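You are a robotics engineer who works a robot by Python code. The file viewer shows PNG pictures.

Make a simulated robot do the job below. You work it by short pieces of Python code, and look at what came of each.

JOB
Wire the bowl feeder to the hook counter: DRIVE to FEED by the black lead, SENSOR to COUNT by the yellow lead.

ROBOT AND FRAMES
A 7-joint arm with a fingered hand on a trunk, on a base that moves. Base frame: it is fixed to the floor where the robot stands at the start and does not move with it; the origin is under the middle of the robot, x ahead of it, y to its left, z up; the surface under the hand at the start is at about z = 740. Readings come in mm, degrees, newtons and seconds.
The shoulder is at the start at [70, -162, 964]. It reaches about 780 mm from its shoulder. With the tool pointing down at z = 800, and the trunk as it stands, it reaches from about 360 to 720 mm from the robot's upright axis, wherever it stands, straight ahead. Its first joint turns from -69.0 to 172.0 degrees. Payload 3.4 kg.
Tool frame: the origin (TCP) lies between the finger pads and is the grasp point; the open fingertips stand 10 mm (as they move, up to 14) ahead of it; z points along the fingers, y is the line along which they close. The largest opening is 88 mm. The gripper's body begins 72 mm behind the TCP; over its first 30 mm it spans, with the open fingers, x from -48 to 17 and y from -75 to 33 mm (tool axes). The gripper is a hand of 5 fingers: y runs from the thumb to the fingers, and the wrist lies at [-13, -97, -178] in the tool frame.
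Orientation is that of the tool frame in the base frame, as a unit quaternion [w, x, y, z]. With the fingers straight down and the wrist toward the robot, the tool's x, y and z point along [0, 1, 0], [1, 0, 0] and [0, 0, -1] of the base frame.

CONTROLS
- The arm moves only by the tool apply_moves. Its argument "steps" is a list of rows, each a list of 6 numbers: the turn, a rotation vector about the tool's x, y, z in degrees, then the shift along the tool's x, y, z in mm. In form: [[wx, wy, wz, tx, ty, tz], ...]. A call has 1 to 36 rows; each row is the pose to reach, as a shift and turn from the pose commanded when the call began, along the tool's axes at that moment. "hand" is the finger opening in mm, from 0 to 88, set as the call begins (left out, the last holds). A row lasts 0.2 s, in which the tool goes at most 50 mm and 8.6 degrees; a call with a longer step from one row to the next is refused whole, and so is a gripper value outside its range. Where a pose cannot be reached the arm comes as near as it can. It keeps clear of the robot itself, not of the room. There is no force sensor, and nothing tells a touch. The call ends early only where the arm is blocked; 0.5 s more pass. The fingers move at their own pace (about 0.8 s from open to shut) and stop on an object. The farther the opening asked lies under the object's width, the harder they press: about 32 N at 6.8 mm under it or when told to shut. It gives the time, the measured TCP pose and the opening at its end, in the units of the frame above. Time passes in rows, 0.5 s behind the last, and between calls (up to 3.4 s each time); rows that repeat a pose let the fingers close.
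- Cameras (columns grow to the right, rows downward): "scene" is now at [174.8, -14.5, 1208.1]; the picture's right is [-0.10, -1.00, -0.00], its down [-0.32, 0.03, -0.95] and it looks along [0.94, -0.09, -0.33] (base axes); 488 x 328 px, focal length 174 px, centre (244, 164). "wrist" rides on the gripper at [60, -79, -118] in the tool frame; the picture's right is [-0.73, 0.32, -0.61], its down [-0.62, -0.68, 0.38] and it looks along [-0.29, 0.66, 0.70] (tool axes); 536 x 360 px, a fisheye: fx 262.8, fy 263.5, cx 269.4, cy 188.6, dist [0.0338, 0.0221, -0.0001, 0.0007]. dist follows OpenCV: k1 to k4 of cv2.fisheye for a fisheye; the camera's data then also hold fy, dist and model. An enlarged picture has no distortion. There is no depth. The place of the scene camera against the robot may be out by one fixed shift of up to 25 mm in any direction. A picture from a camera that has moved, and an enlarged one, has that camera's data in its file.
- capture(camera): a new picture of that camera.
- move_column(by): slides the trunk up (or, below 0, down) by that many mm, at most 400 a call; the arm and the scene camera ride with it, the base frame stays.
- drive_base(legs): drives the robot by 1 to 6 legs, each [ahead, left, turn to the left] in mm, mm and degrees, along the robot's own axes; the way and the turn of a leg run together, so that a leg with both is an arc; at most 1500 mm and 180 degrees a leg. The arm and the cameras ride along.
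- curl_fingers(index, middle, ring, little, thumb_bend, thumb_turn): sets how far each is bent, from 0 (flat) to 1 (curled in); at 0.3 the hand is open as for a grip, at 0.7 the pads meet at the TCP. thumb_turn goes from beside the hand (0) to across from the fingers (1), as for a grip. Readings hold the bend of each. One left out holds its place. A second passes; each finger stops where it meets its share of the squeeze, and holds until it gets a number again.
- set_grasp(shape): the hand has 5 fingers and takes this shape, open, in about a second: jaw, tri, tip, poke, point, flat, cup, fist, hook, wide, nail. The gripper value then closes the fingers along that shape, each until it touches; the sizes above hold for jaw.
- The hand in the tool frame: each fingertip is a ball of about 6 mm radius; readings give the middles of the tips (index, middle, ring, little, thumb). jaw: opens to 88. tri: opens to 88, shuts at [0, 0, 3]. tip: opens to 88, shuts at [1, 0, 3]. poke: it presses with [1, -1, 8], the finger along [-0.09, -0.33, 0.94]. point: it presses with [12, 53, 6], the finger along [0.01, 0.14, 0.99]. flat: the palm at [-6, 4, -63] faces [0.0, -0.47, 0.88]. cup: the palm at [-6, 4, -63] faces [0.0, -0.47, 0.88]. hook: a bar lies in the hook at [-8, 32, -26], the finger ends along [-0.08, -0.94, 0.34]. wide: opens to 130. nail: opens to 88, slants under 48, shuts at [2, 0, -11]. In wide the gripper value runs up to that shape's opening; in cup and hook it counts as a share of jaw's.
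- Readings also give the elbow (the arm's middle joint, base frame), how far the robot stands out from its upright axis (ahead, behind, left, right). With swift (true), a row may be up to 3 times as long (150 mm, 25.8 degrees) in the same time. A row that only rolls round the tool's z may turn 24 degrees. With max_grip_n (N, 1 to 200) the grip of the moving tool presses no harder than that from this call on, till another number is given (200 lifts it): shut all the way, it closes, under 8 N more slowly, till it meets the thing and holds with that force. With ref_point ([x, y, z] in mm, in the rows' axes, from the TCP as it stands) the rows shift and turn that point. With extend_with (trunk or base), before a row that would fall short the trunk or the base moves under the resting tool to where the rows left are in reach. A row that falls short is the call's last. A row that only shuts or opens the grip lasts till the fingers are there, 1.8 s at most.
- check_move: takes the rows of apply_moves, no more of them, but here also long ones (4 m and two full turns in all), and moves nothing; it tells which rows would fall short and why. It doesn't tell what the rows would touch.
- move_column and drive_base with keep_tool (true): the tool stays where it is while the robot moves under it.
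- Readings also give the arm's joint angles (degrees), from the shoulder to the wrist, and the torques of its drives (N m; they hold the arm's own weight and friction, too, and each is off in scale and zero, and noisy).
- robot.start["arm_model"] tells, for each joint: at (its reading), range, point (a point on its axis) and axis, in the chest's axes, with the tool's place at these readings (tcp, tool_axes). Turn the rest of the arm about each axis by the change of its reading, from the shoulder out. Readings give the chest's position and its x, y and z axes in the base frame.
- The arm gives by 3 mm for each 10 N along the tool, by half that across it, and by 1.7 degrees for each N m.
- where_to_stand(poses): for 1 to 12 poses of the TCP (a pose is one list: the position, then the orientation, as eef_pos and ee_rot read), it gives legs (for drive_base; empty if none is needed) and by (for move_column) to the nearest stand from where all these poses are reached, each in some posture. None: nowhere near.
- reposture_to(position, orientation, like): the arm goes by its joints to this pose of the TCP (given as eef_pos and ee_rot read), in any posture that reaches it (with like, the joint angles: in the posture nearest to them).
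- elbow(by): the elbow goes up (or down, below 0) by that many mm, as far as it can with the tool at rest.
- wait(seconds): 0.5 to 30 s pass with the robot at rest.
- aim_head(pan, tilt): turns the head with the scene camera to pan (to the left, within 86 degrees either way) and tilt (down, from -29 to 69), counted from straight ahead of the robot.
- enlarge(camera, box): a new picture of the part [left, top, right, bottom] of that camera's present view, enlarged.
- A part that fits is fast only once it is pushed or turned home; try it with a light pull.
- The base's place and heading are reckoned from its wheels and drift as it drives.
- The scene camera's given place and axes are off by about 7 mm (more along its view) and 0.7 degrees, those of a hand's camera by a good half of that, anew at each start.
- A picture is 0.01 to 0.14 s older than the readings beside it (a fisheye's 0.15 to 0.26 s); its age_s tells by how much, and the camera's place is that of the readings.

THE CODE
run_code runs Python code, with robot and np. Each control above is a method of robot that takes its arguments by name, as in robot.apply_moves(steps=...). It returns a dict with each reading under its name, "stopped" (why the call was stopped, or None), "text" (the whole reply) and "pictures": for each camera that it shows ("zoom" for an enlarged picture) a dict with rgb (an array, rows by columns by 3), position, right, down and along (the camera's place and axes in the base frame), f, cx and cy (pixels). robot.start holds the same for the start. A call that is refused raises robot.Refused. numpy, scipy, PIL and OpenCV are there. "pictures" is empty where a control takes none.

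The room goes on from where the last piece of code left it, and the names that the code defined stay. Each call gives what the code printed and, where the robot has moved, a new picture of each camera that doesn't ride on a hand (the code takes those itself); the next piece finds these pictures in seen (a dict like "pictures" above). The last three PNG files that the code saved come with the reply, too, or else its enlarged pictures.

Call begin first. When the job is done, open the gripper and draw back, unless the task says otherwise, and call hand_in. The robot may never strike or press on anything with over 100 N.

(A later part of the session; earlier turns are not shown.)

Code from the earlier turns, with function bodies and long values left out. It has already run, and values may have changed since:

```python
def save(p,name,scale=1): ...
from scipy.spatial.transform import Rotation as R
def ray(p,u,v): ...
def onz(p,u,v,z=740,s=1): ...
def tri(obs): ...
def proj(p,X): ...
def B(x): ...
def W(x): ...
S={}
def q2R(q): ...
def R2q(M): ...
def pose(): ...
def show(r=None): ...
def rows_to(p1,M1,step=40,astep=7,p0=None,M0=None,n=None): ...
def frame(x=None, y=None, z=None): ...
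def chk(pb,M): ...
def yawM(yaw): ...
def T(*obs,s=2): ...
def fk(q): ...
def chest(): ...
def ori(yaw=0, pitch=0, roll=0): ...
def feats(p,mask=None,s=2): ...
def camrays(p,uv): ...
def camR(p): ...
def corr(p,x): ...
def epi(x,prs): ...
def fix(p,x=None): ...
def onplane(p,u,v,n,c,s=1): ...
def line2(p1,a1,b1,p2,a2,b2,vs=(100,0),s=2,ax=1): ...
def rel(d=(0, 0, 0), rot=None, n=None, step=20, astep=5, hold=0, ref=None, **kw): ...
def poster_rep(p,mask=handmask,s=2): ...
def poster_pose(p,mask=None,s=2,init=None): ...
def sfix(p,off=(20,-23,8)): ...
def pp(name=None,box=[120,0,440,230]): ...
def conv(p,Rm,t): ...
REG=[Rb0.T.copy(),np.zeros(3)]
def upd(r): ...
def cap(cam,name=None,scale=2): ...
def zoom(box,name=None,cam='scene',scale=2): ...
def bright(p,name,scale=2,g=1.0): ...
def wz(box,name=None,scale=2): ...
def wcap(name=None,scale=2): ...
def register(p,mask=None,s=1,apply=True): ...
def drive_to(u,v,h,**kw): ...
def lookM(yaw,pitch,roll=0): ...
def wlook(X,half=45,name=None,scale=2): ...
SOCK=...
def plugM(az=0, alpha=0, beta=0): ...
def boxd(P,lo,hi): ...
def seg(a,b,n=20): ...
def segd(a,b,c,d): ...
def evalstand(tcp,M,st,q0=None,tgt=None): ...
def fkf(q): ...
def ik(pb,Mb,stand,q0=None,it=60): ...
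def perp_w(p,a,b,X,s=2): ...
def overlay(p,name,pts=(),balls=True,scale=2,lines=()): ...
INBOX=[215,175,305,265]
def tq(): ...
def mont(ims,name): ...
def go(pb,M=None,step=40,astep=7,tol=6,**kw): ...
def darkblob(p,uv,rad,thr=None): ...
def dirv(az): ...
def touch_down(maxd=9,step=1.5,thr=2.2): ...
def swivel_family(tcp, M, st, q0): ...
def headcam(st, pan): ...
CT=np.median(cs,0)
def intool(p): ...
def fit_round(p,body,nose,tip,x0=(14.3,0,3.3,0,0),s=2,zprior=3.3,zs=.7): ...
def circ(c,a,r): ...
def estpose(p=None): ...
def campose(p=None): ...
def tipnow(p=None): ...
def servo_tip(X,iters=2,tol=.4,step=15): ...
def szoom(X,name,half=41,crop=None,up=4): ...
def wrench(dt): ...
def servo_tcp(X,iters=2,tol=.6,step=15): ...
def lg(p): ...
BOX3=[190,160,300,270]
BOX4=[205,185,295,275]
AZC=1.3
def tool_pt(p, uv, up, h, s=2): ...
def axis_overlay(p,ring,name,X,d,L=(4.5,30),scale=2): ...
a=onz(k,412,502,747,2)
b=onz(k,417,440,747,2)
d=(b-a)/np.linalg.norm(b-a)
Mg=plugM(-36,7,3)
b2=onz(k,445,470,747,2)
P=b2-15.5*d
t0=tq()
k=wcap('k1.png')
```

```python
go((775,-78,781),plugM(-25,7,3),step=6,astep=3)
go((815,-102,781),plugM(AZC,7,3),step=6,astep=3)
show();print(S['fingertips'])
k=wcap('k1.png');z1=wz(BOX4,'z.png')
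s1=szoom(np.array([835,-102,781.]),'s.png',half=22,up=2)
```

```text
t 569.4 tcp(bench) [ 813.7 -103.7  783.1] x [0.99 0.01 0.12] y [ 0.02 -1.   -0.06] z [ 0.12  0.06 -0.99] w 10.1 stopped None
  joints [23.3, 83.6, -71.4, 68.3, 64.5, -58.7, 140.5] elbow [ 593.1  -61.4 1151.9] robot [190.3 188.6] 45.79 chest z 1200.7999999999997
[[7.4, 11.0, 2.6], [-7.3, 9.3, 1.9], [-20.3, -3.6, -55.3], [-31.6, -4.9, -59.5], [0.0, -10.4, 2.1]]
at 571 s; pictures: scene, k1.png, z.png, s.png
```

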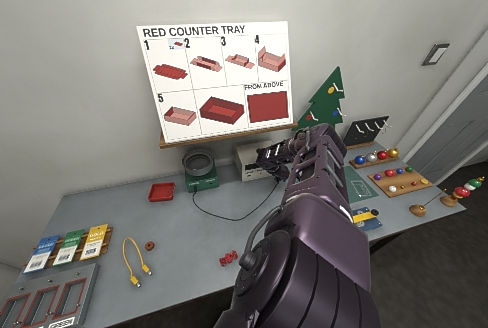

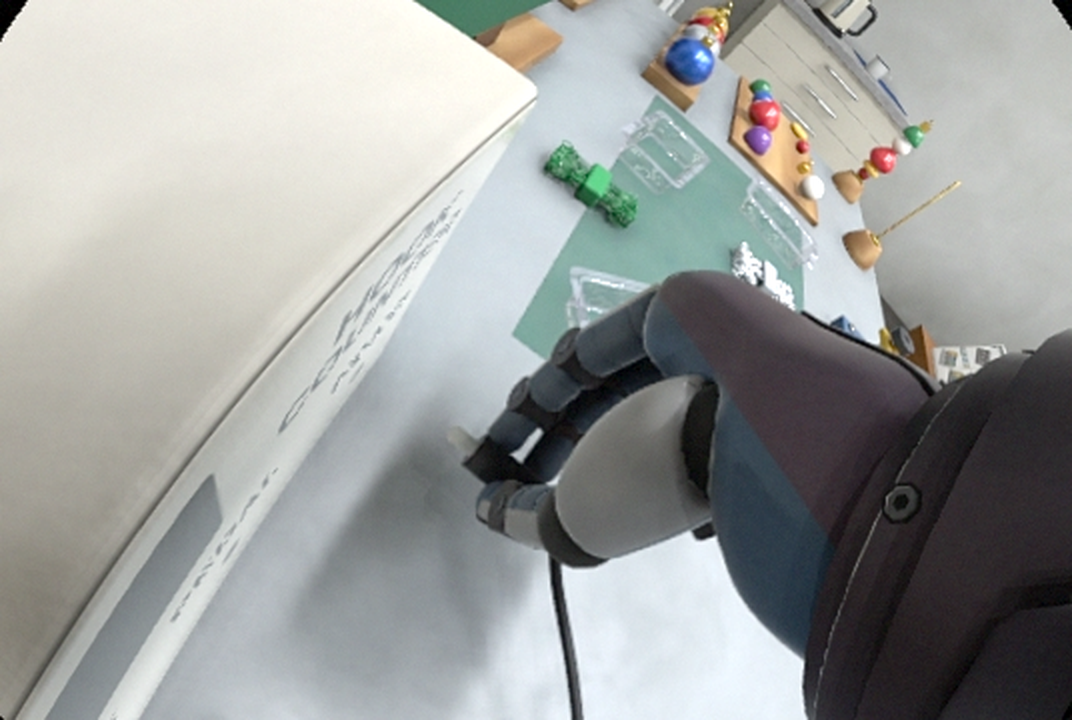

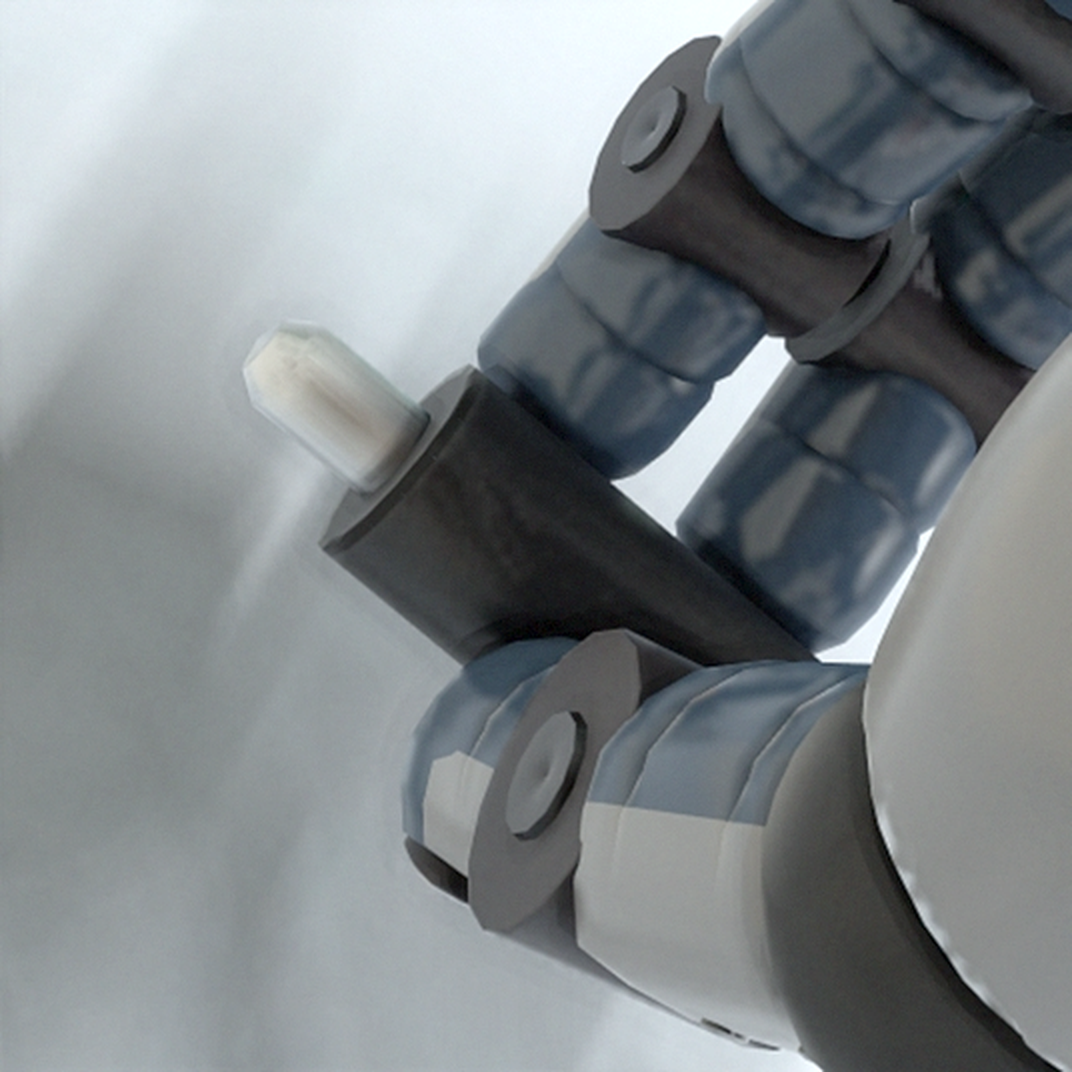

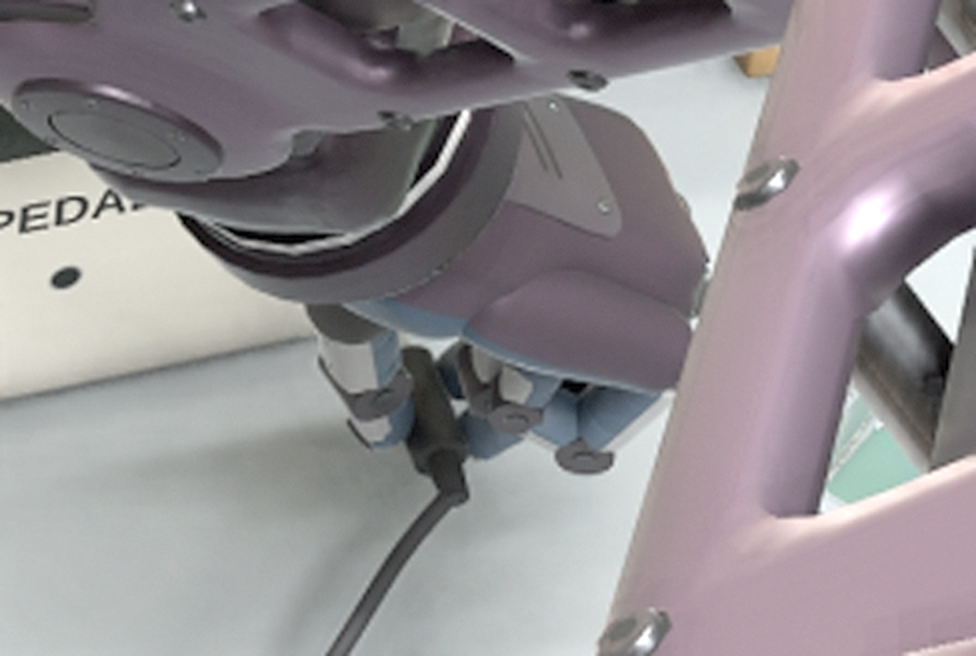

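```python
from scipy.optimize import least_squares
def dvec(az,el): return np.array([np.cos(np.radians(el))*np.cos(np.radians(az)),np.cos(np.radians(el))*np.sin(np.radians(az)),np.sin(np.radians(el))])
def pray(p,uv,s=2): 
    o,d=ray(p,(uv[0]+.5)/s-.5,(uv[1]+.5)/s-.5);return o,d/np.linalg.norm(d)
def linedist(o,d,c,a):
    n=np.cross(d,a);return abs((c-o)@n)/np.linalg.norm(n)
def sil(p,c,a,r,l0,l1):
    n=np.cross(c-p['position'],a);n/=np.linalg.norm(n);return [[c+s*r*n+l0*a,c+s*r*n+l1*a] for s in(1,-1)]
def plugmodel(p,c,a): return sil(p,c,a,6,0,-26)+sil(p,c,a,2.75,0,8.3)+[circ(c,a,5.6),circ(c-.5*a,a,6),circ(c,a,2.75),circ(c+8.3*a,a,2.75),circ(c+9.5*a,a,1.6),circ(c-26*a,a,6)]
body=[(324,547),(464,664),(480,372),(640,506),(818,660)];nose=[(254,402),(350,486),(323,330),(426,413)]
ring=[(335,514),(420,403),(455,375),(370,514),(400,486),(440,440),(465,398)]
def res(x):
    c=x[:3];a=dvec(x[3],x[4]);r=[linedist(*pray(z1,u),c,a)-6 for u in body]+[linedist(*pray(z1,u),c,a)-2.75 for u in nose]
    C=np.array([proj(z1,X) for X in circ(c,a,5.6)]);C=(C+.5)*2-.5
    for u in ring:
        A=C[:-1];Bv=C[1:]-A;t=np.clip(((u-A)*Bv).sum(1)/(Bv*Bv).sum(1),0,1);r.append(np.linalg.norm(A+t[:,None]*Bv-u,axis=1).min()/19)
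    return r
t,M=campose(z1) if False else campose(k)
f=least_squares(res,np.r_[t+[14,0,-1],1,0]);print(f.x,np.round(f.fun,2));c=f.x[:3];a=dvec(*f.x[3:])
print('tool',M.T@(c-t),M.T@a,'t',t)
overlay(z1,'z.png',balls=False,lines=plugmodel(z1,c,a))
print('scene ray',s1['position'],[onz(s1,*u,781,2).round(1) for u in [(414,352),(441,455),(66,277)]])
print(np.round(proj(k,SOCK['FEED'])*2))
```

```text
[ 828.2 -105.3  779.3   -3.8    2.7] [-0.   0.1  0.1  0.1 -0.  -0.2 -0.  -0.2 -0.1  0.   0.   0.   0.1  0.
  0.1  0.1]
tool [14.   2.5  5.4] [1.  0.1 0.1] t [ 813.6 -103.3  783. ]
scene ray [ 357.5  195.1 1400.5] [array([836.2, -82.1, 781. ]), array([808.6, -77.1, 781. ]), array([874.4, -17.5, 781. ])]
[356. 374.]
at 571 s; pictures: z.png
```

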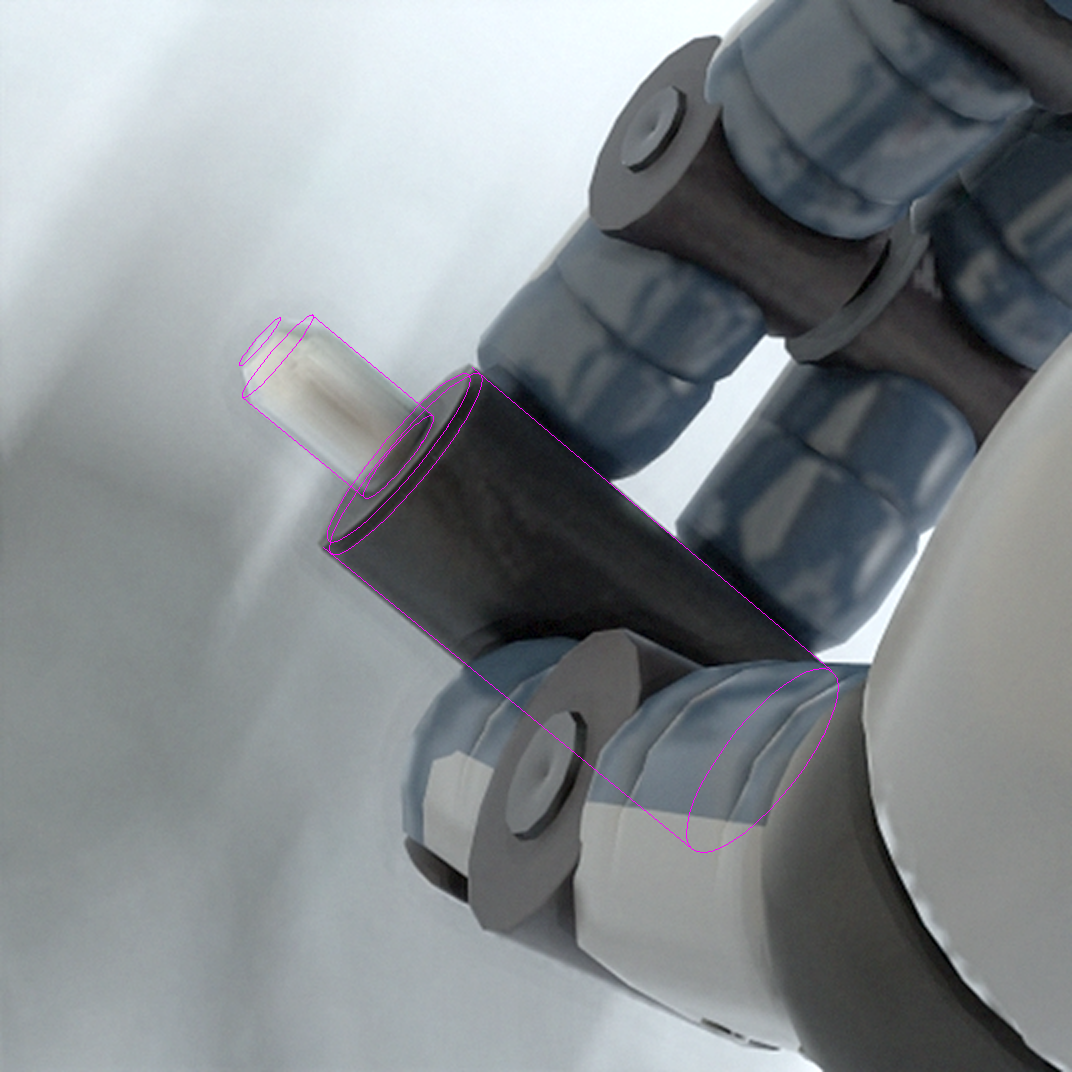

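```python
AT_=M.T@dvec(-4.5,2.2)
o,dd=pray(z1,(396,458));cc=c-dd*1.2
CF=M.T@(cc-t);TIP=CF+9.3*AT_;print(CF,AT_,TIP)
def alignM(M,at,target):
    cur=M@at;ax=np.cross(cur,target);ang=np.arcsin(np.linalg.norm(ax))
    return R.from_rotvec(ax/max(1e-9,np.linalg.norm(ax))*ang).as_matrix()@M
DC=dirv(AZC);Mi=alignM(pose()[1],AT_,DC);print(Mi.round(3).tolist())
F=SOCK['FEED'];obs=[]
for off in [(-75,-40,0),(-60,35,-5),(-45,0,0)]:
    go(F+np.array(off)-Mi@TIP,Mi,step=8,astep=3)
    upd(robot.wait(seconds=.5))
    w=wlook(F,half=45);obs.append(w)
    uv=proj(w,F);cb,ar=darkblob(w,uv,45);print(uv.round(1),cb.round(1),ar);w['blob']=cb
mont([w['rgb'] for w in obs],'z.png');print(S['fingertips'])
X,e=tri([(w,*w['blob']) for w in obs]);print(X,e)
```

```text
[14.3  1.9  4.4] [1.  0.1 0.1] [23.6  2.8  5.2]
[[0.99, 0.118, 0.078], [0.113, -0.991, 0.067], [0.085, -0.058, -0.995]]
[311.6 281.3] [318.9 265.9] 1063
[295.1 293.3] [298.3 299.1] 576
[295.1 282.9] [304.  280.7] 477
[[7.9, 4.6, 3.5], [-7.1, 3.6, 3.1], [-20.4, -4.0, -54.7], [-31.5, -5.6, -58.9], [0.3, -1.6, 1.7]]
[ 869.7 -103.8  779.2] [1.3, 0.8, 0.6]
at 578 s; pictures: scene, z.png
```

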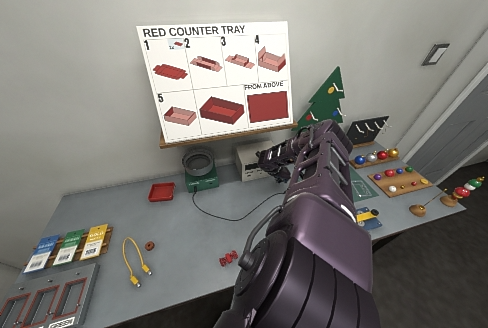

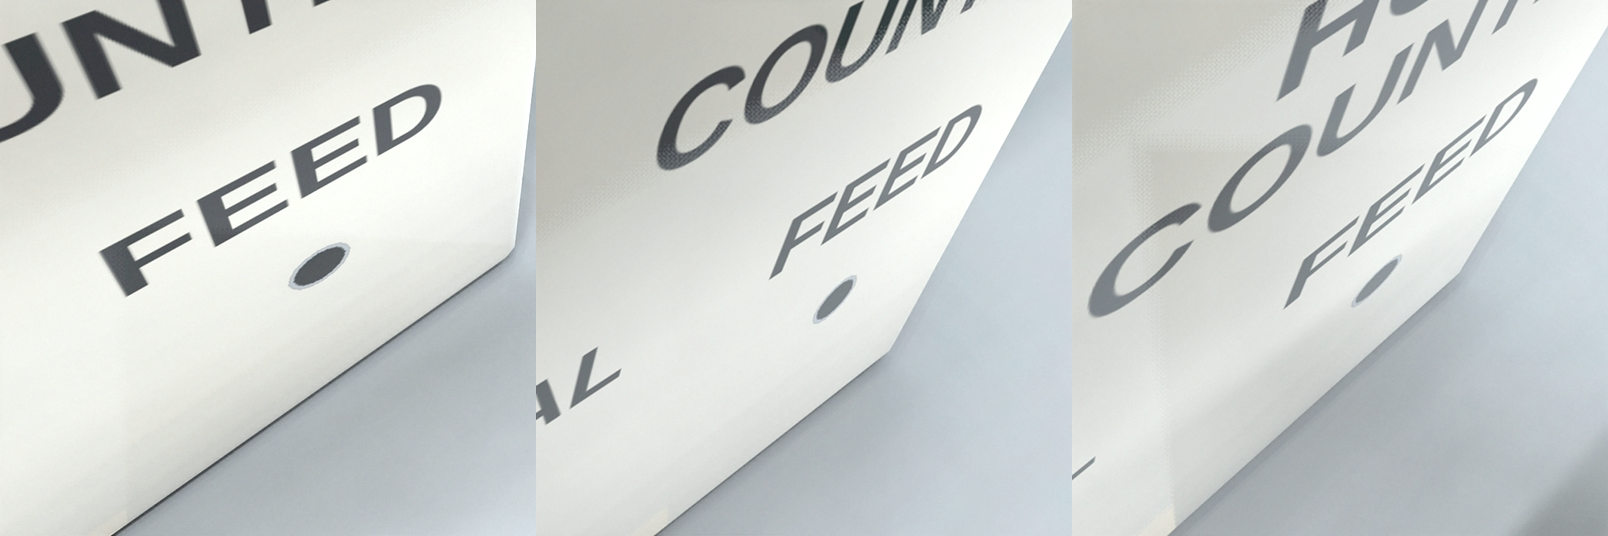

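```python
rel((-30,10,25),hand=22)
k=wcap('k1.png');show()
sc=sfix(zoom([170,130,330,238],'z.png'))
```

```text
t 579.8 tcp(bench) [769.6 -90.  807.8] x [0.99 0.12 0.08] y [ 0.12 -0.99 -0.06] z [ 0.07  0.07 -0.99] w 23.0 stopped None
  joints [18.9, 93.1, -71.4, 87.3, 61.1, -58.7, 147.2] elbow [ 585.   -82.  1195.1] robot [190.3 188.6] 45.79 chest z 1200.7999999999997
at 580 s; pictures: scene, k1.png, z.png
```

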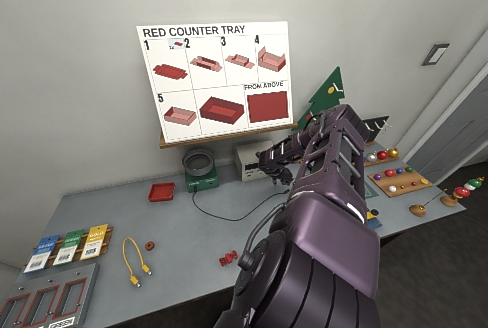

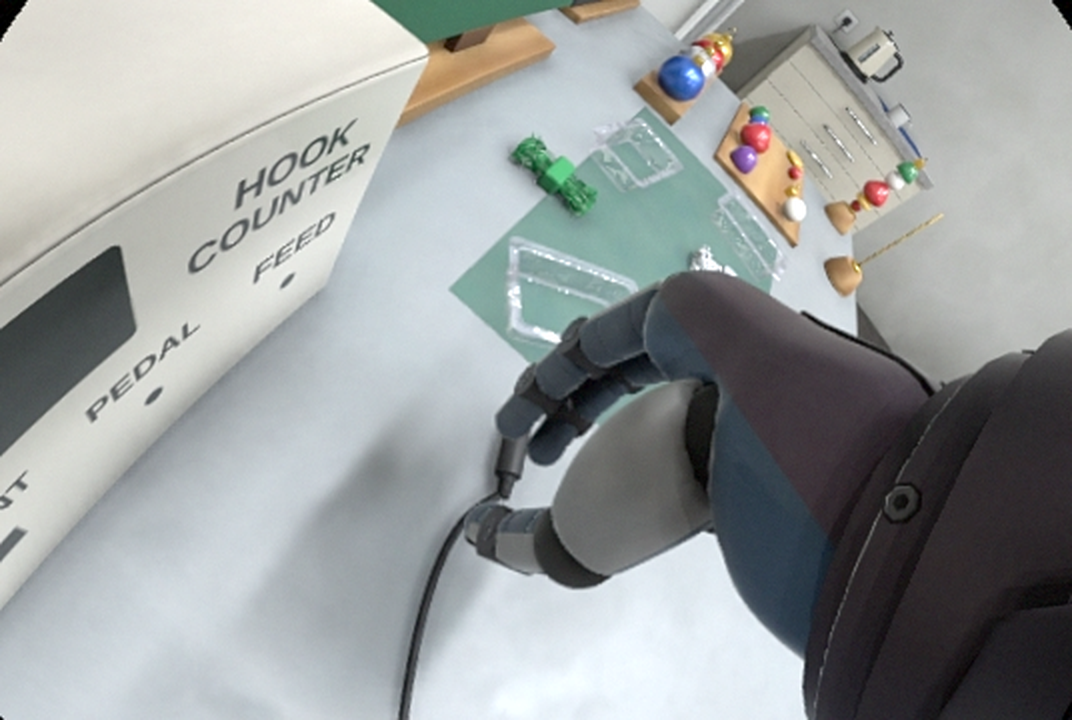

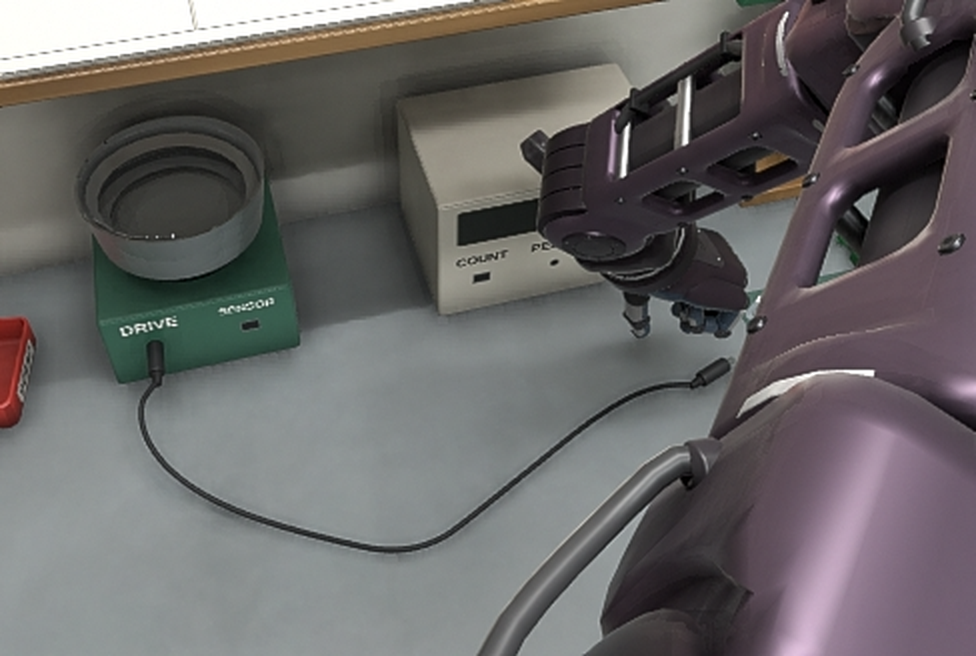

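```python
a=onz(k,509,472,747,2);print(a,onz(k,505,496,747,2),onz(k,514,440,747,2))
go((740,-125,805),plugM(115,0,2))
k=wcap('k1.png');show()
```

```text
[ 756.7 -124.9  747. ] [ 752.4 -114.7  747. ] [ 762.9 -139.   747. ]
t 584.8 tcp(bench) [ 741.5 -124.7  805.3] x [-0.42  0.91  0.  ] y [ 0.91  0.42 -0.03] z [-0.03 -0.01 -1.  ] w 23.0 stopped None
  joints [107.2, 123.6, -138.0, 77.3, -64.1, 24.5, 136.9] elbow [ 444.6 -161.6 1137.7] robot [190.3 188.6] 45.79 chest z 1203.8999999999999
at 585 s; pictures: scene, k1.png
```

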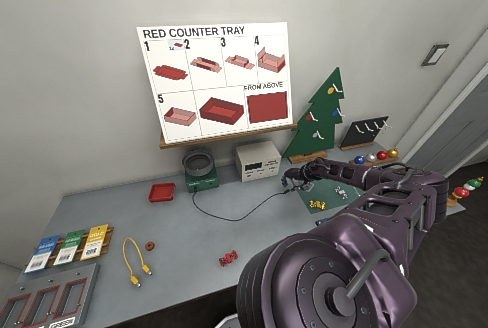

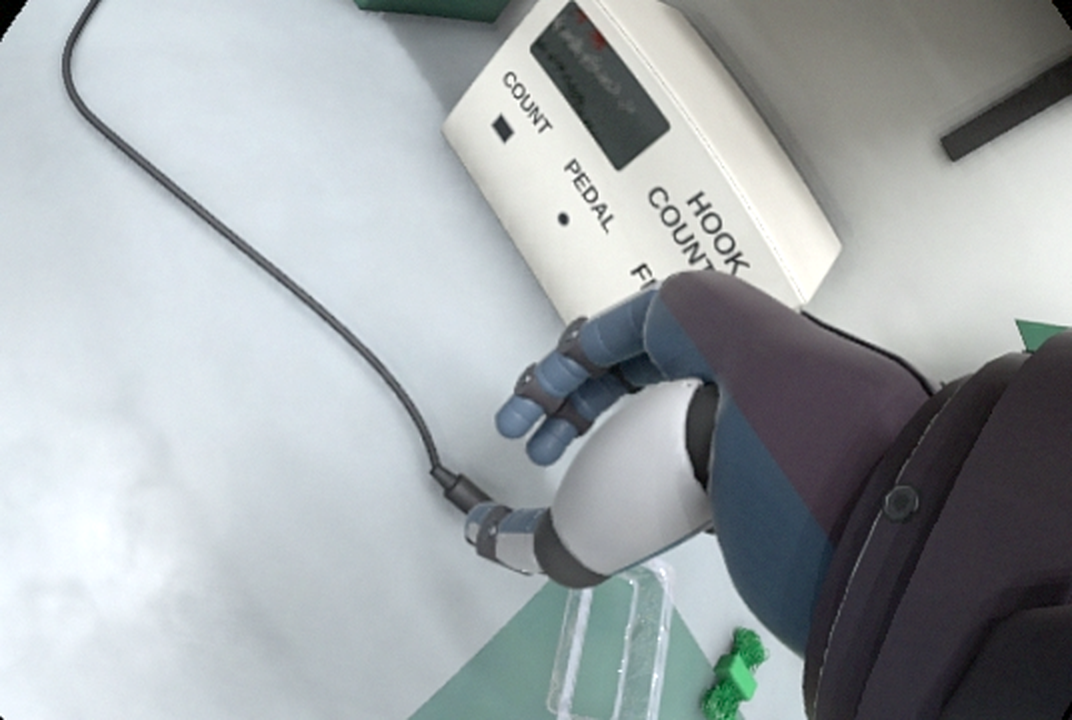

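```python
a=onz(k,453,484,747,2);print(a,onz(k,436,469,747,2),'blister',onz(k,572,585,765,2),onz(k,665,565,765,2))
d=dirv(-66);P=a+13.5*d;P[2]=759
def touch(maxd=12,step=1.5,thr=3.):
    t0=tq()
    for i in range(int(maxd/step)):
        rel((0,0,-step),n=1);F=wrench(tq()-t0);print('  z',round(pose()[0][2],1),'F',F.round(1))
        if F[2]>thr: return True
    return False
go(P+[0,0,12],plugM(114,0,1),step=15);servo_tcp(P,step=6)
print(touch())
rel((0,0,0),n=1,hold=5,hand=0,max_grip_n=7);show();print(S['fingertips'])
rel((0,0,8),step=3);print(S['fingertips'])
k=wcap('k1.png')
```

```text
[ 754.9 -122.   747. ] [ 751.8 -113.2  747. ] blister [ 765.5 -181.2  765. ] [ 817.4 -211.   765. ]
tcp [ 761.  -134.9  758.7] err [ 0.6 -0.6 -0.3] q [130.9, 126.7, -146.4, 60.9, -69.7, 32.6, 127.8]
  z 757.1 F [-0.4 -0.1  0.9]
  z 755.6 F [-0.4 -0.6  0.7]
  z 752.8 F [ 0.6 -0.  -1.3]
  z 753.3 F [-0.5 -0.8  0.3]
  z 753.0 F [-0.7 -1.   0.9]
  z 750.6 F [ 0.5 -0.7  1.1]
  z 750.3 F [-0.1  0.2  2.9]
  z 749.2 F [ 0.1 -0.3  8.7]
True
t 593.9 tcp(bench) [ 762.5 -134.5  750.4] x [-0.41  0.91 -0.  ] y [ 0.91  0.41 -0.01] z [-0.01 -0.01 -1.  ] w 6.9 stopped None
  joints [140.1, 131.9, -140.5, 57.5, -82.5, 39.9, 127.3] elbow [ 451.8 -122.7 1039.5] robot [190.3 188.6] 45.79 chest z 1204.1999999999998
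[[6.7, 9.2, 4.5], [-6.9, 8.9, 3.3], [-20.8, -6.0, -50.5], [-29.3, -5.6, -55.2], [0.0, -11.5, 1.7]]
[[8.7, 10.1, 3.9], [-6.6, 7.7, 4.0], [-21.1, -3.5, -54.9], [-31.1, -4.7, -58.9], [1.3, -11.3, 3.4]]
at 595 s; pictures: scene, k1.png
```

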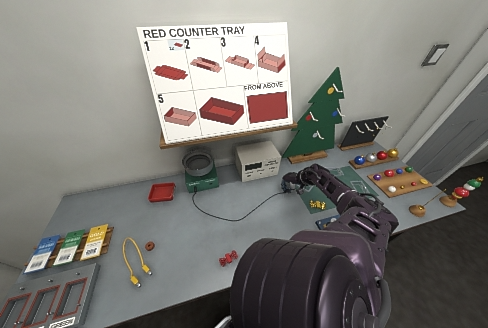

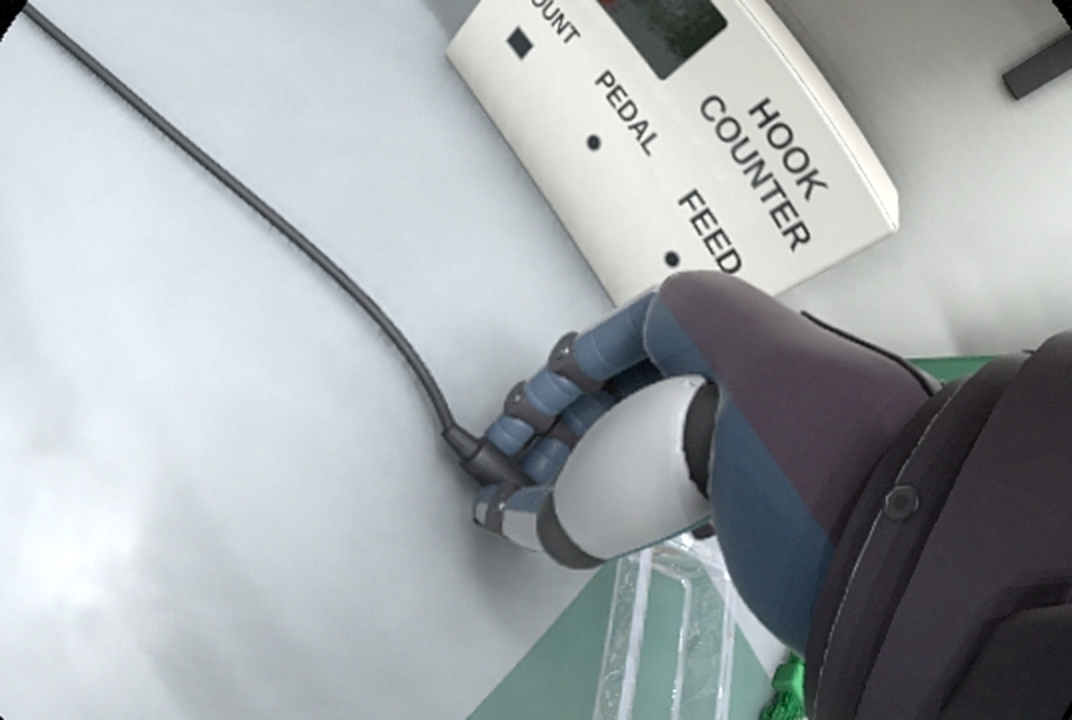

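```python
go((740,-95,764),plugM(125,0,1),step=10,astep=4);print(S['joint angles'])
go((700,-10,764),plugM(160,0,1),step=12,astep=4);print(S['joint angles'])
go((705,15,762),plugM(175,0,1),step=10,astep=4);print(S['joint angles'])
go((750,10,760),plugM(175,0,1),step=10,astep=4)
show();print(S['fingertips'])
k=wcap('k1.png')
```

```text
[132.2, 134.4, -138.1, 72.5, -84.4, 41.5, 128.0]
[135.1, 132.2, -144.5, 79.4, -78.9, 54.9, 103.8]
[145.6, 132.2, -146.9, 75.9, -84.2, 67.3, 94.4]
t 602.2 tcp(bench) [750.4   9.2 760.9] x [-1.    0.09  0.  ] y [ 0.09  1.   -0.02] z [-0.   -0.02 -1.  ] w 4.8 stopped None
  joints [161.9, 131.4, -147.3, 60.4, -91.9, 76.5, 88.7] elbow [ 501.   -71.5 1012.4] robot [190.3 188.6] 45.79 chest z 1201.7999999999997
[[8.7, 10.1, 3.9], [-7.3, 7.7, 2.9], [-21.1, -3.5, -54.9], [-31.1, -4.7, -58.9], [1.0, -10.9, 2.5]]
at 603 s; pictures: scene, k1.png
```

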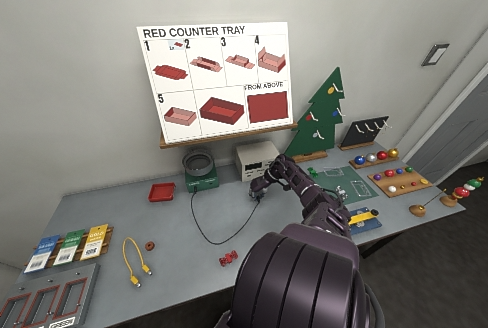

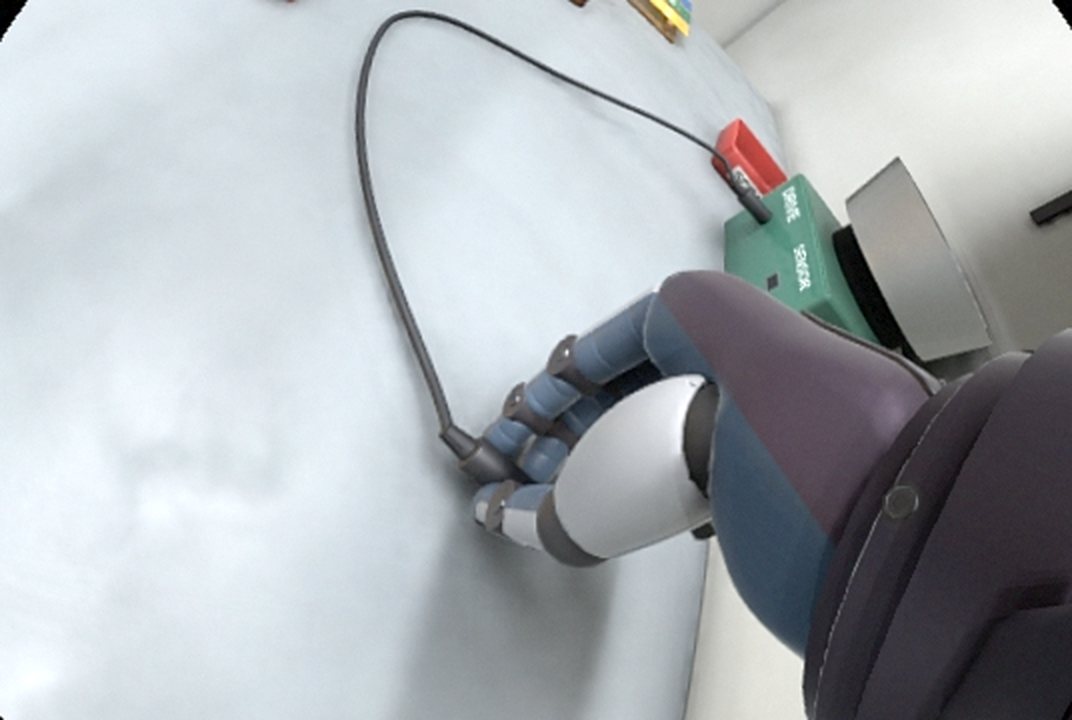

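```python
upd(robot.elbow(by=120));show();print(S['fingertips'])
for uv in [(440,425),(400,320),(365,200),(370,50),(410,13),(560,80),(700,150)]: print('cable',onz(k,*uv,744,2).round(1))
qf=np.array([27,76,-70,62,77,-77,165.])
for P in [(760,10),(760,50),(780,50),(760,80),(790,80)]:
  for cz in [1200,1270]:
    out=[]
    for az in [0,-15,-30]:
        qq,e,pts,m=ik(np.r_[P,751.],plugM(az,0,3),(190.3,188.6,45.8,cz),qf);out.append((az,round(float(e),1),round(float(m),1)))
    print(P,cz,out,qq.round(0))
```

```text
t 603.1 tcp(bench) [750.4   9.1 760.9] x [-1.    0.09  0.  ] y [ 0.09  1.   -0.02] z [-0.   -0.02 -1.  ] w 4.8 stopped None
  joints [161.8, 131.4, -147.3, 60.5, -91.9, 76.4, 88.8] elbow [ 501.   -71.5 1012.4] robot [190.3 188.6] 45.79 chest z 1201.7999999999997
[[8.7, 10.1, 3.9], [-7.3, 7.7, 2.9], [-21.1, -3.5, -54.9], [-31.1, -4.7, -58.9], [1.0, -10.9, 2.5]]
cable [725.9  19.3 744. ]
cable [697.8  43.4 744. ]
cable [662.8  77.2 744. ]
cable [613.6 156.1 744. ]
cable [605.9 209.4 744. ]
cable [694.3 270.2 744. ]
cable [823.7 373.8 744. ]
(760, 10) 1200 [(0, 0.0, 8.3), (-15, 0.0, 6.8), (-30, 0.0, 6.4)] [  57.   70. -107.   64.   90.  -75.  163.]
(760, 10) 1270 [(0, 0.0, 15.7), (-15, 0.0, 13.1), (-30, 0.0, 10.4)] [ 41.  56. -94.  41.  89. -71. 154.]
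(760, 50) 1200 [(0, 0.0, 6.2), (-15, 0.0, 6.2), (-30, 0.0, 5.0)] [  65.   65. -117.   64.   94.  -74.  167.]
(760, 50) 1270 [(0, 0.0, 12.8), (-15, 0.0, 11.1), (-30, 0.0, 9.0)] [ 46.  53. -99.  41.  91. -72. 158.]
(780, 50) 1200 [(0, 0.0, 7.3), (-15, 0.0, 7.0), (-30, 0.0, 6.6)] [  65.   61. -118.   56.   98.  -74.  161.]
(780, 50) 1270 [(0, 0.0, 13.6), (-15, 0.0, 10.9), (-30, 0.0, 6.2)] [ 44.  46. -92.  24.  89. -75. 147.]
(760, 80) 1200 [(0, 0.0, 6.0), (-15, 0.0, 6.5), (-30, 0.0, 2.8)] [  70.   61. -123.   64.   98.  -74.  169.]
(760, 80) 1270 [(0, 0.0, 11.3), (-15, 0.0, 10.0), (-30, 0.0, 8.1)] [  49.   50. -103.   41.   93.  -73.  160.]
(790, 80) 1200 [(0, 0.0, 7.5), (-15, 0.0, 7.3), (-30, 0.0, 6.0)] [  68.   56. -123.   50.  102.  -75.  160.]
(790, 80) 1270 [(0, 0.0, 12.3), (-15, 0.0, 9.1), (-30, 5.4, 4.0)] [ 46.  36. -83.   8.  82. -77. 141.]
at 603 s; pictures: scene
```

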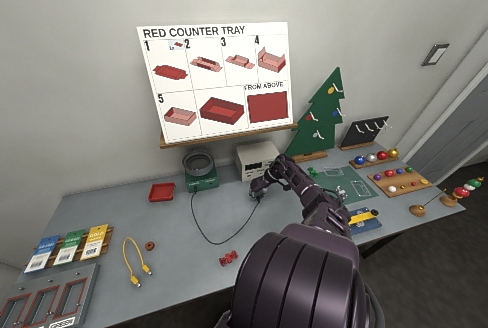

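```python
rel((-5,0,-9),step=3)
rel((0,0,0),n=1,hold=3,hand=22)
rel((0,0,50),step=10)
print(S['joint angles'])
go((730,-20,830),plugM(110,0,0));print(S['joint angles'])
upd(robot.elbow(by=120));show()
go((740,-10,820),plugM(20,0,3));show()
k=wcap('k1.png')
```

```text
[151.0, 127.3, -144.3, 71.1, -84.9, 74.2, 96.1]
[138.3, 146.5, -127.5, 103.5, -124.5, 57.0, 173.5]
t 610.6 tcp(bench) [731.3 -23.2 829. ] x [-0.35  0.94  0.01] y [0.94 0.35 0.  ] z [-0.    0.01 -1.  ] w 23.3 stopped None
  joints [138.3, 146.5, -127.5, 103.4, -124.5, 57.0, 173.4] elbow [ 385.6 -112.8 1010.4] robot [190.3 188.6] 45.79 chest z 1201.8999999999999
t 610.9 tcp(bench) [731.4 -23.3 829. ] x [-0.35  0.94  0.01] y [0.94 0.35 0.  ] z [-0.    0.01 -1.  ] w 23.3 stopped None
  joints [138.3, 146.5, -127.5, 103.4, -124.5, 57.0, 173.4] elbow [ 385.6 -112.8 1010.4] robot [190.3 188.6] 45.79 chest z 1201.8999999999999
Traceback (most recent call last):
  File "code133", line 7, in <module>
    go((740,-10,820),plugM(20,0,3));show()
    ~~^^^^^^^^^^^^^^^^^^^^^^^^^^^^^
  File "code64", line 9, in go
    show(); raise Exception('SHORT %.1f mm %.1f deg %s'%(e,a,[l for l in r['text'].split('\n') if 'short' in l]))
            ^^^^^^^^^^^^^^^^^^^^^^^^^^^^^^^^^^^^^^^^^^^^^^^^^^^^^^^^^^^^^^^^^^^^^^^^^^^^^^^^^^^^^^^^^^^^^^^^^^^^^
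Exception: SHORT 18.2 mm 90.4 deg ['out of reach, approached as far as the arm can: row 1 (row 1: joint 2, 7 at its end (1 is at the shoulder); short by 3.0 mm and 7.0 degrees)']
at 611 s; pictures: scene
```

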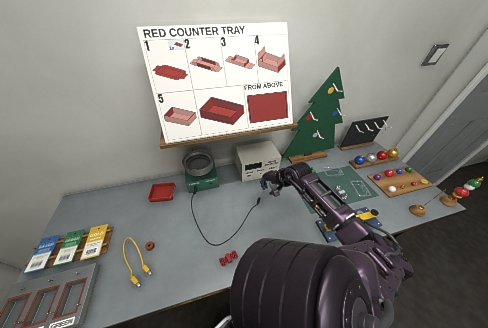

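```python
stn=(190.3,188.6,45.8,1202)
def simpath(q0,q1,n=10):
    cp,cM=chest()
    for s in np.linspace(0,1,n+1):
        p,M,pts,axs=fkf(q0+(q1-q0)*s);print(round(s,1),(cp+cM@p).round(0),'wrist',(cp+cM@pts[-1]).round(0),'elbow',(cp+cM@pts[3]).round(0),'cam',(cp+cM@(p+M@CT)).round(0))
q0=np.array(S['joint angles'])
Pq=np.array([720,-60,860.]);Mq=plugM(100,0,0)
q1,e,_,m=ik(Pq,Mq,stn,[48,109,-107,95,13,-6,102.]);print(q1.round(0),e,m)
simpath(q0,q1)
```

```text
[  60.  117. -116.  107.    3.  -14.  104.] 6.437376017007708e-13 30.190207340852794
0.0 [730. -22. 830.] wrist [674. -57. 964.] elbow [ 385. -114. 1007.] cam [636.   6. 953.]
0.1 [726. -17. 848.] wrist [669. -66. 976.] elbow [ 382. -135. 1036.] cam [624.  -6. 968.]
0.2 [723. -10. 867.] wrist [666. -71. 990.] elbow [ 382. -152. 1067.] cam [616. -15. 983.]
0.3 [723.  -3. 885.] wrist [ 665.  -74. 1002.] elbow [ 386. -165. 1098.] cam [612. -21. 997.]
0.4 [725.   2. 901.] wrist [ 665.  -76. 1013.] elbow [ 393. -173. 1128.] cam [ 612.  -23. 1008.]
0.5 [729.   5. 912.] wrist [ 667.  -76. 1020.] elbow [ 403. -177. 1157.] cam [ 614.  -22. 1017.]
0.6 [735.   3. 917.] wrist [ 669.  -76. 1024.] elbow [ 416. -178. 1183.] cam [ 619.  -19. 1021.]
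0.7 [741.  -3. 913.] wrist [ 670.  -76. 1023.] elbow [ 432. -175. 1205.] cam [ 625.  -16. 1020.]
0.8 [742. -16. 901.] wrist [ 670.  -77. 1017.] elbow [ 448. -169. 1224.] cam [ 630.  -13. 1013.]
0.9 [736. -35. 882.] wrist [ 667.  -80. 1006.] elbow [ 466. -161. 1239.] cam [ 634.  -12. 1000.]
1.0 [720. -60. 859.] wrist [659. -84. 993.] elbow [ 485. -152. 1249.] cam [632. -15. 982.]
at 611 s; pictures: none, as the robot has not moved
```

```python
def repost(P,M,q):
    Rm,t=REG
    return upd(robot.reposture_to(position=[float(x) for x in Rm.T@(np.array(P)-t)],orientation=[float(x) for x in R2q(Rm.T@M)],like=[float(x) for x in q]))
repost(Pq,Mq,q1);show()
go((735,0,815),plugM(10,0,3));show()
k=wcap('k1.png')
```

```text
t 613.9 tcp(bench) [719.  -59.5 859.6] x [-0.18  0.98 -0.  ] y [0.98 0.18 0.  ] z [ 0. -0. -1.] w 23.3 stopped None
  joints [60.0, 116.9, -116.0, 107.9, 2.3, -14.8, 105.2] elbow [ 483.4 -151.6 1250.7] robot [190.3 188.6] 45.79 chest z 1203.3999999999999
t 617.1 tcp(bench) [736.4   0.2 815.1] x [ 0.99  0.17 -0.  ] y [ 0.17 -0.98 -0.05] z [-0.01  0.05 -1.  ] w 23.3 stopped None
  joints [67.2, 88.7, -110.2, 100.6, 58.9, -77.3, 152.1] elbow [ 594.5  -69.  1177.7] robot [190.3 188.6] 45.79 chest z 1199.6999999999998
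at 618 s; pictures: scene, k1.png
```

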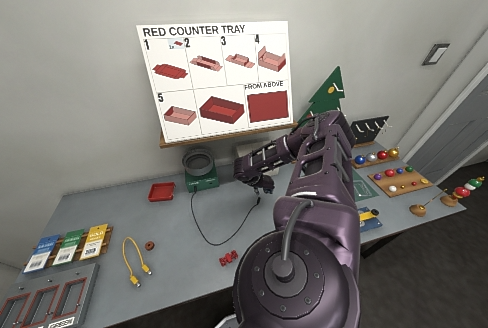

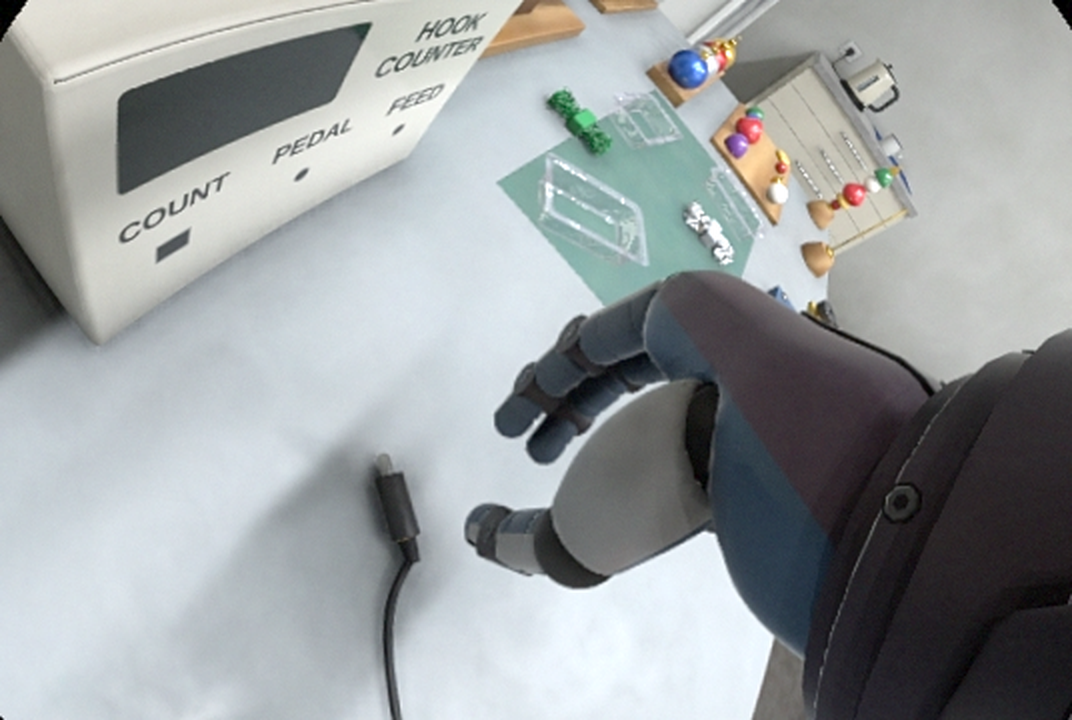

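```python
a=onz(k,405,537,747,2);b=onz(k,389,475,747,2);azp=np.degrees(np.arctan2(*(b-a)[[1,0]]));print(a,b,azp)
d=dirv(azp);P=b-14.8*d
upd(robot.move_column(by=55,keep_tool=True))
Mg=plugM(max(azp+3,-34),0,2)
go(P+[0,0,40],Mg);show()
servo_tcp(P+[0,0,22])
k=wcap();overlay(k,'k1.png',[a,b])
```

```text
[734.5  13.3 747. ] [755.6  -0.6 747. ] -33.4038446877047
t 620.8 tcp(bench) [741.5   8.  787.8] x [ 0.86 -0.51 -0.01] y [-0.51 -0.86 -0.04] z [ 0.01  0.03 -1.  ] w 23.3 stopped None
  joints [57.5, 68.6, -112.2, 65.4, 91.5, -70.9, 166.3] elbow [ 628.1   11.  1175. ] robot [190.3 188.6] 45.79 chest z 1256.2999999999997
tcp [744.3   7.  770.2] err [ 1.  -0.5  1.2] q [54.4, 65.3, -111.6, 60.0, 93.2, -69.1, 164.0]
at 624 s; pictures: scene, k1.png
```

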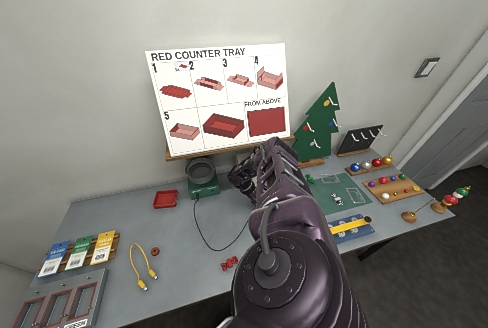

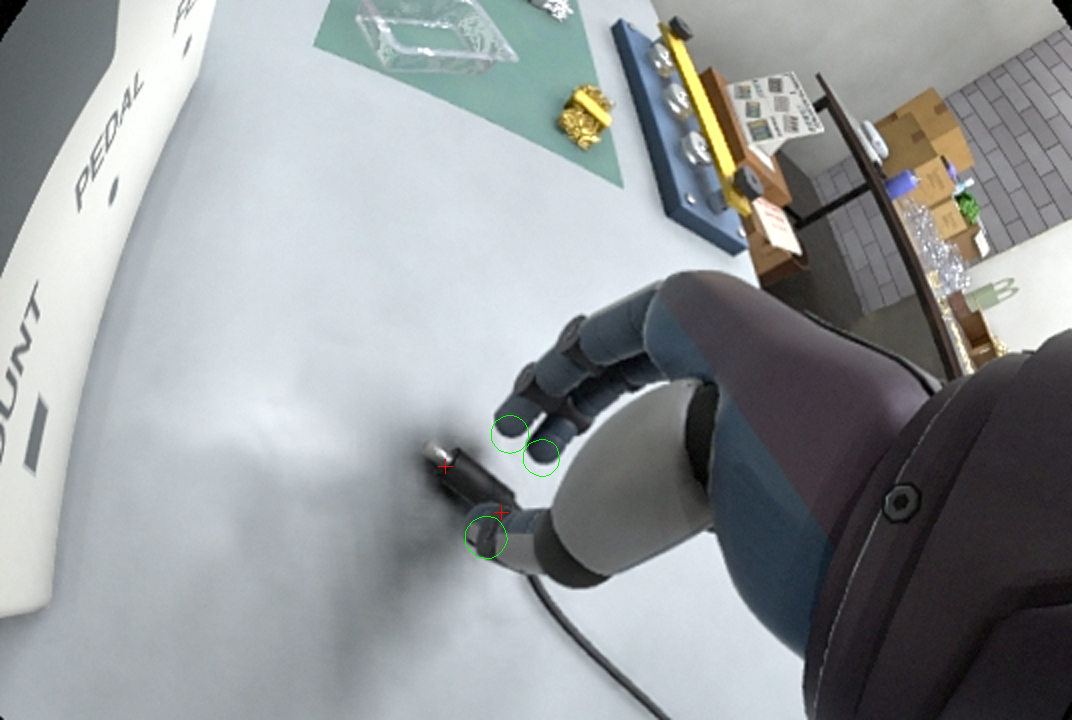

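```python
b=onz(k,448,461,747,2);print(b);P=b-14.8*d;P[2]=757
t0=tq();servo_tcp(P,step=5);print(wrench(tq()-t0))
print(touch(step=1.2,thr=3.5))
rel((0,0,0),n=1,hold=5,hand=0,max_grip_n=7);show();print(S['fingertips'])
rel((0,0,12),step=2.5);show();print(S['fingertips'])
k=wcap();z1=wz(BOX4,'z.png')
```

```text
[754.5  -2.2 747. ]
tcp [743.1   6.8 757.2] err [1.  0.9 0.2] q [52.4, 63.7, -111.3, 57.8, 94.0, -67.7, 163.5]
[ 0.   0.2 -0.7]
  z 757.2 F [ 0.3 -0.3  1.2]
  z 756.7 F [ 0.1 -0.4  1.3]
  z 754.4 F [-0.  -0.5  0.9]
  z 754.1 F [ 0.2 -0.1  1.1]
  z 752.6 F [-0.1  0.3  1.3]
  z 751.9 F [-0.3  0.3  1.5]
  z 751.3 F [-0.3 -0.3  1.9]
  z 749.4 F [ 0.4 -0.5  5.1]
True
t 631.0 tcp(bench) [741.    8.4 749.6] x [ 0.86 -0.5  -0.01] y [-0.5  -0.86 -0.04] z [ 0.01  0.03 -1.  ] w 8.1 stopped None
  joints [50.7, 61.9, -110.8, 54.7, 94.9, -67.0, 162.3] elbow [ 628.8   35.4 1141.9] robot [190.4 188.7] 45.79 chest z 1256.2999999999997
[[7.9, 9.8, 3.4], [-6.4, 7.6, 2.3], [-20.8, -6.1, -52.8], [-31.3, -5.7, -57.1], [-0.5, -11.1, 1.8]]
t 632.3 tcp(bench) [739.9   7.7 761.1] x [ 0.86 -0.5  -0.01] y [-0.5  -0.86 -0.04] z [ 0.01  0.04 -1.  ] w 8.3 stopped None
  joints [53.5, 63.6, -113.1, 58.2, 94.8, -67.2, 163.8] elbow [ 625.9   31.6 1153. ] robot [190.4 188.7] 45.79 chest z 1256.1999999999998
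[[7.9, 9.8, 3.4], [-6.4, 7.6, 2.3], [-21.0, -4.5, -54.7], [-31.0, -3.9, -59.6], [-0.5, -11.1, 1.8]]
at 633 s; pictures: scene, z.png
```

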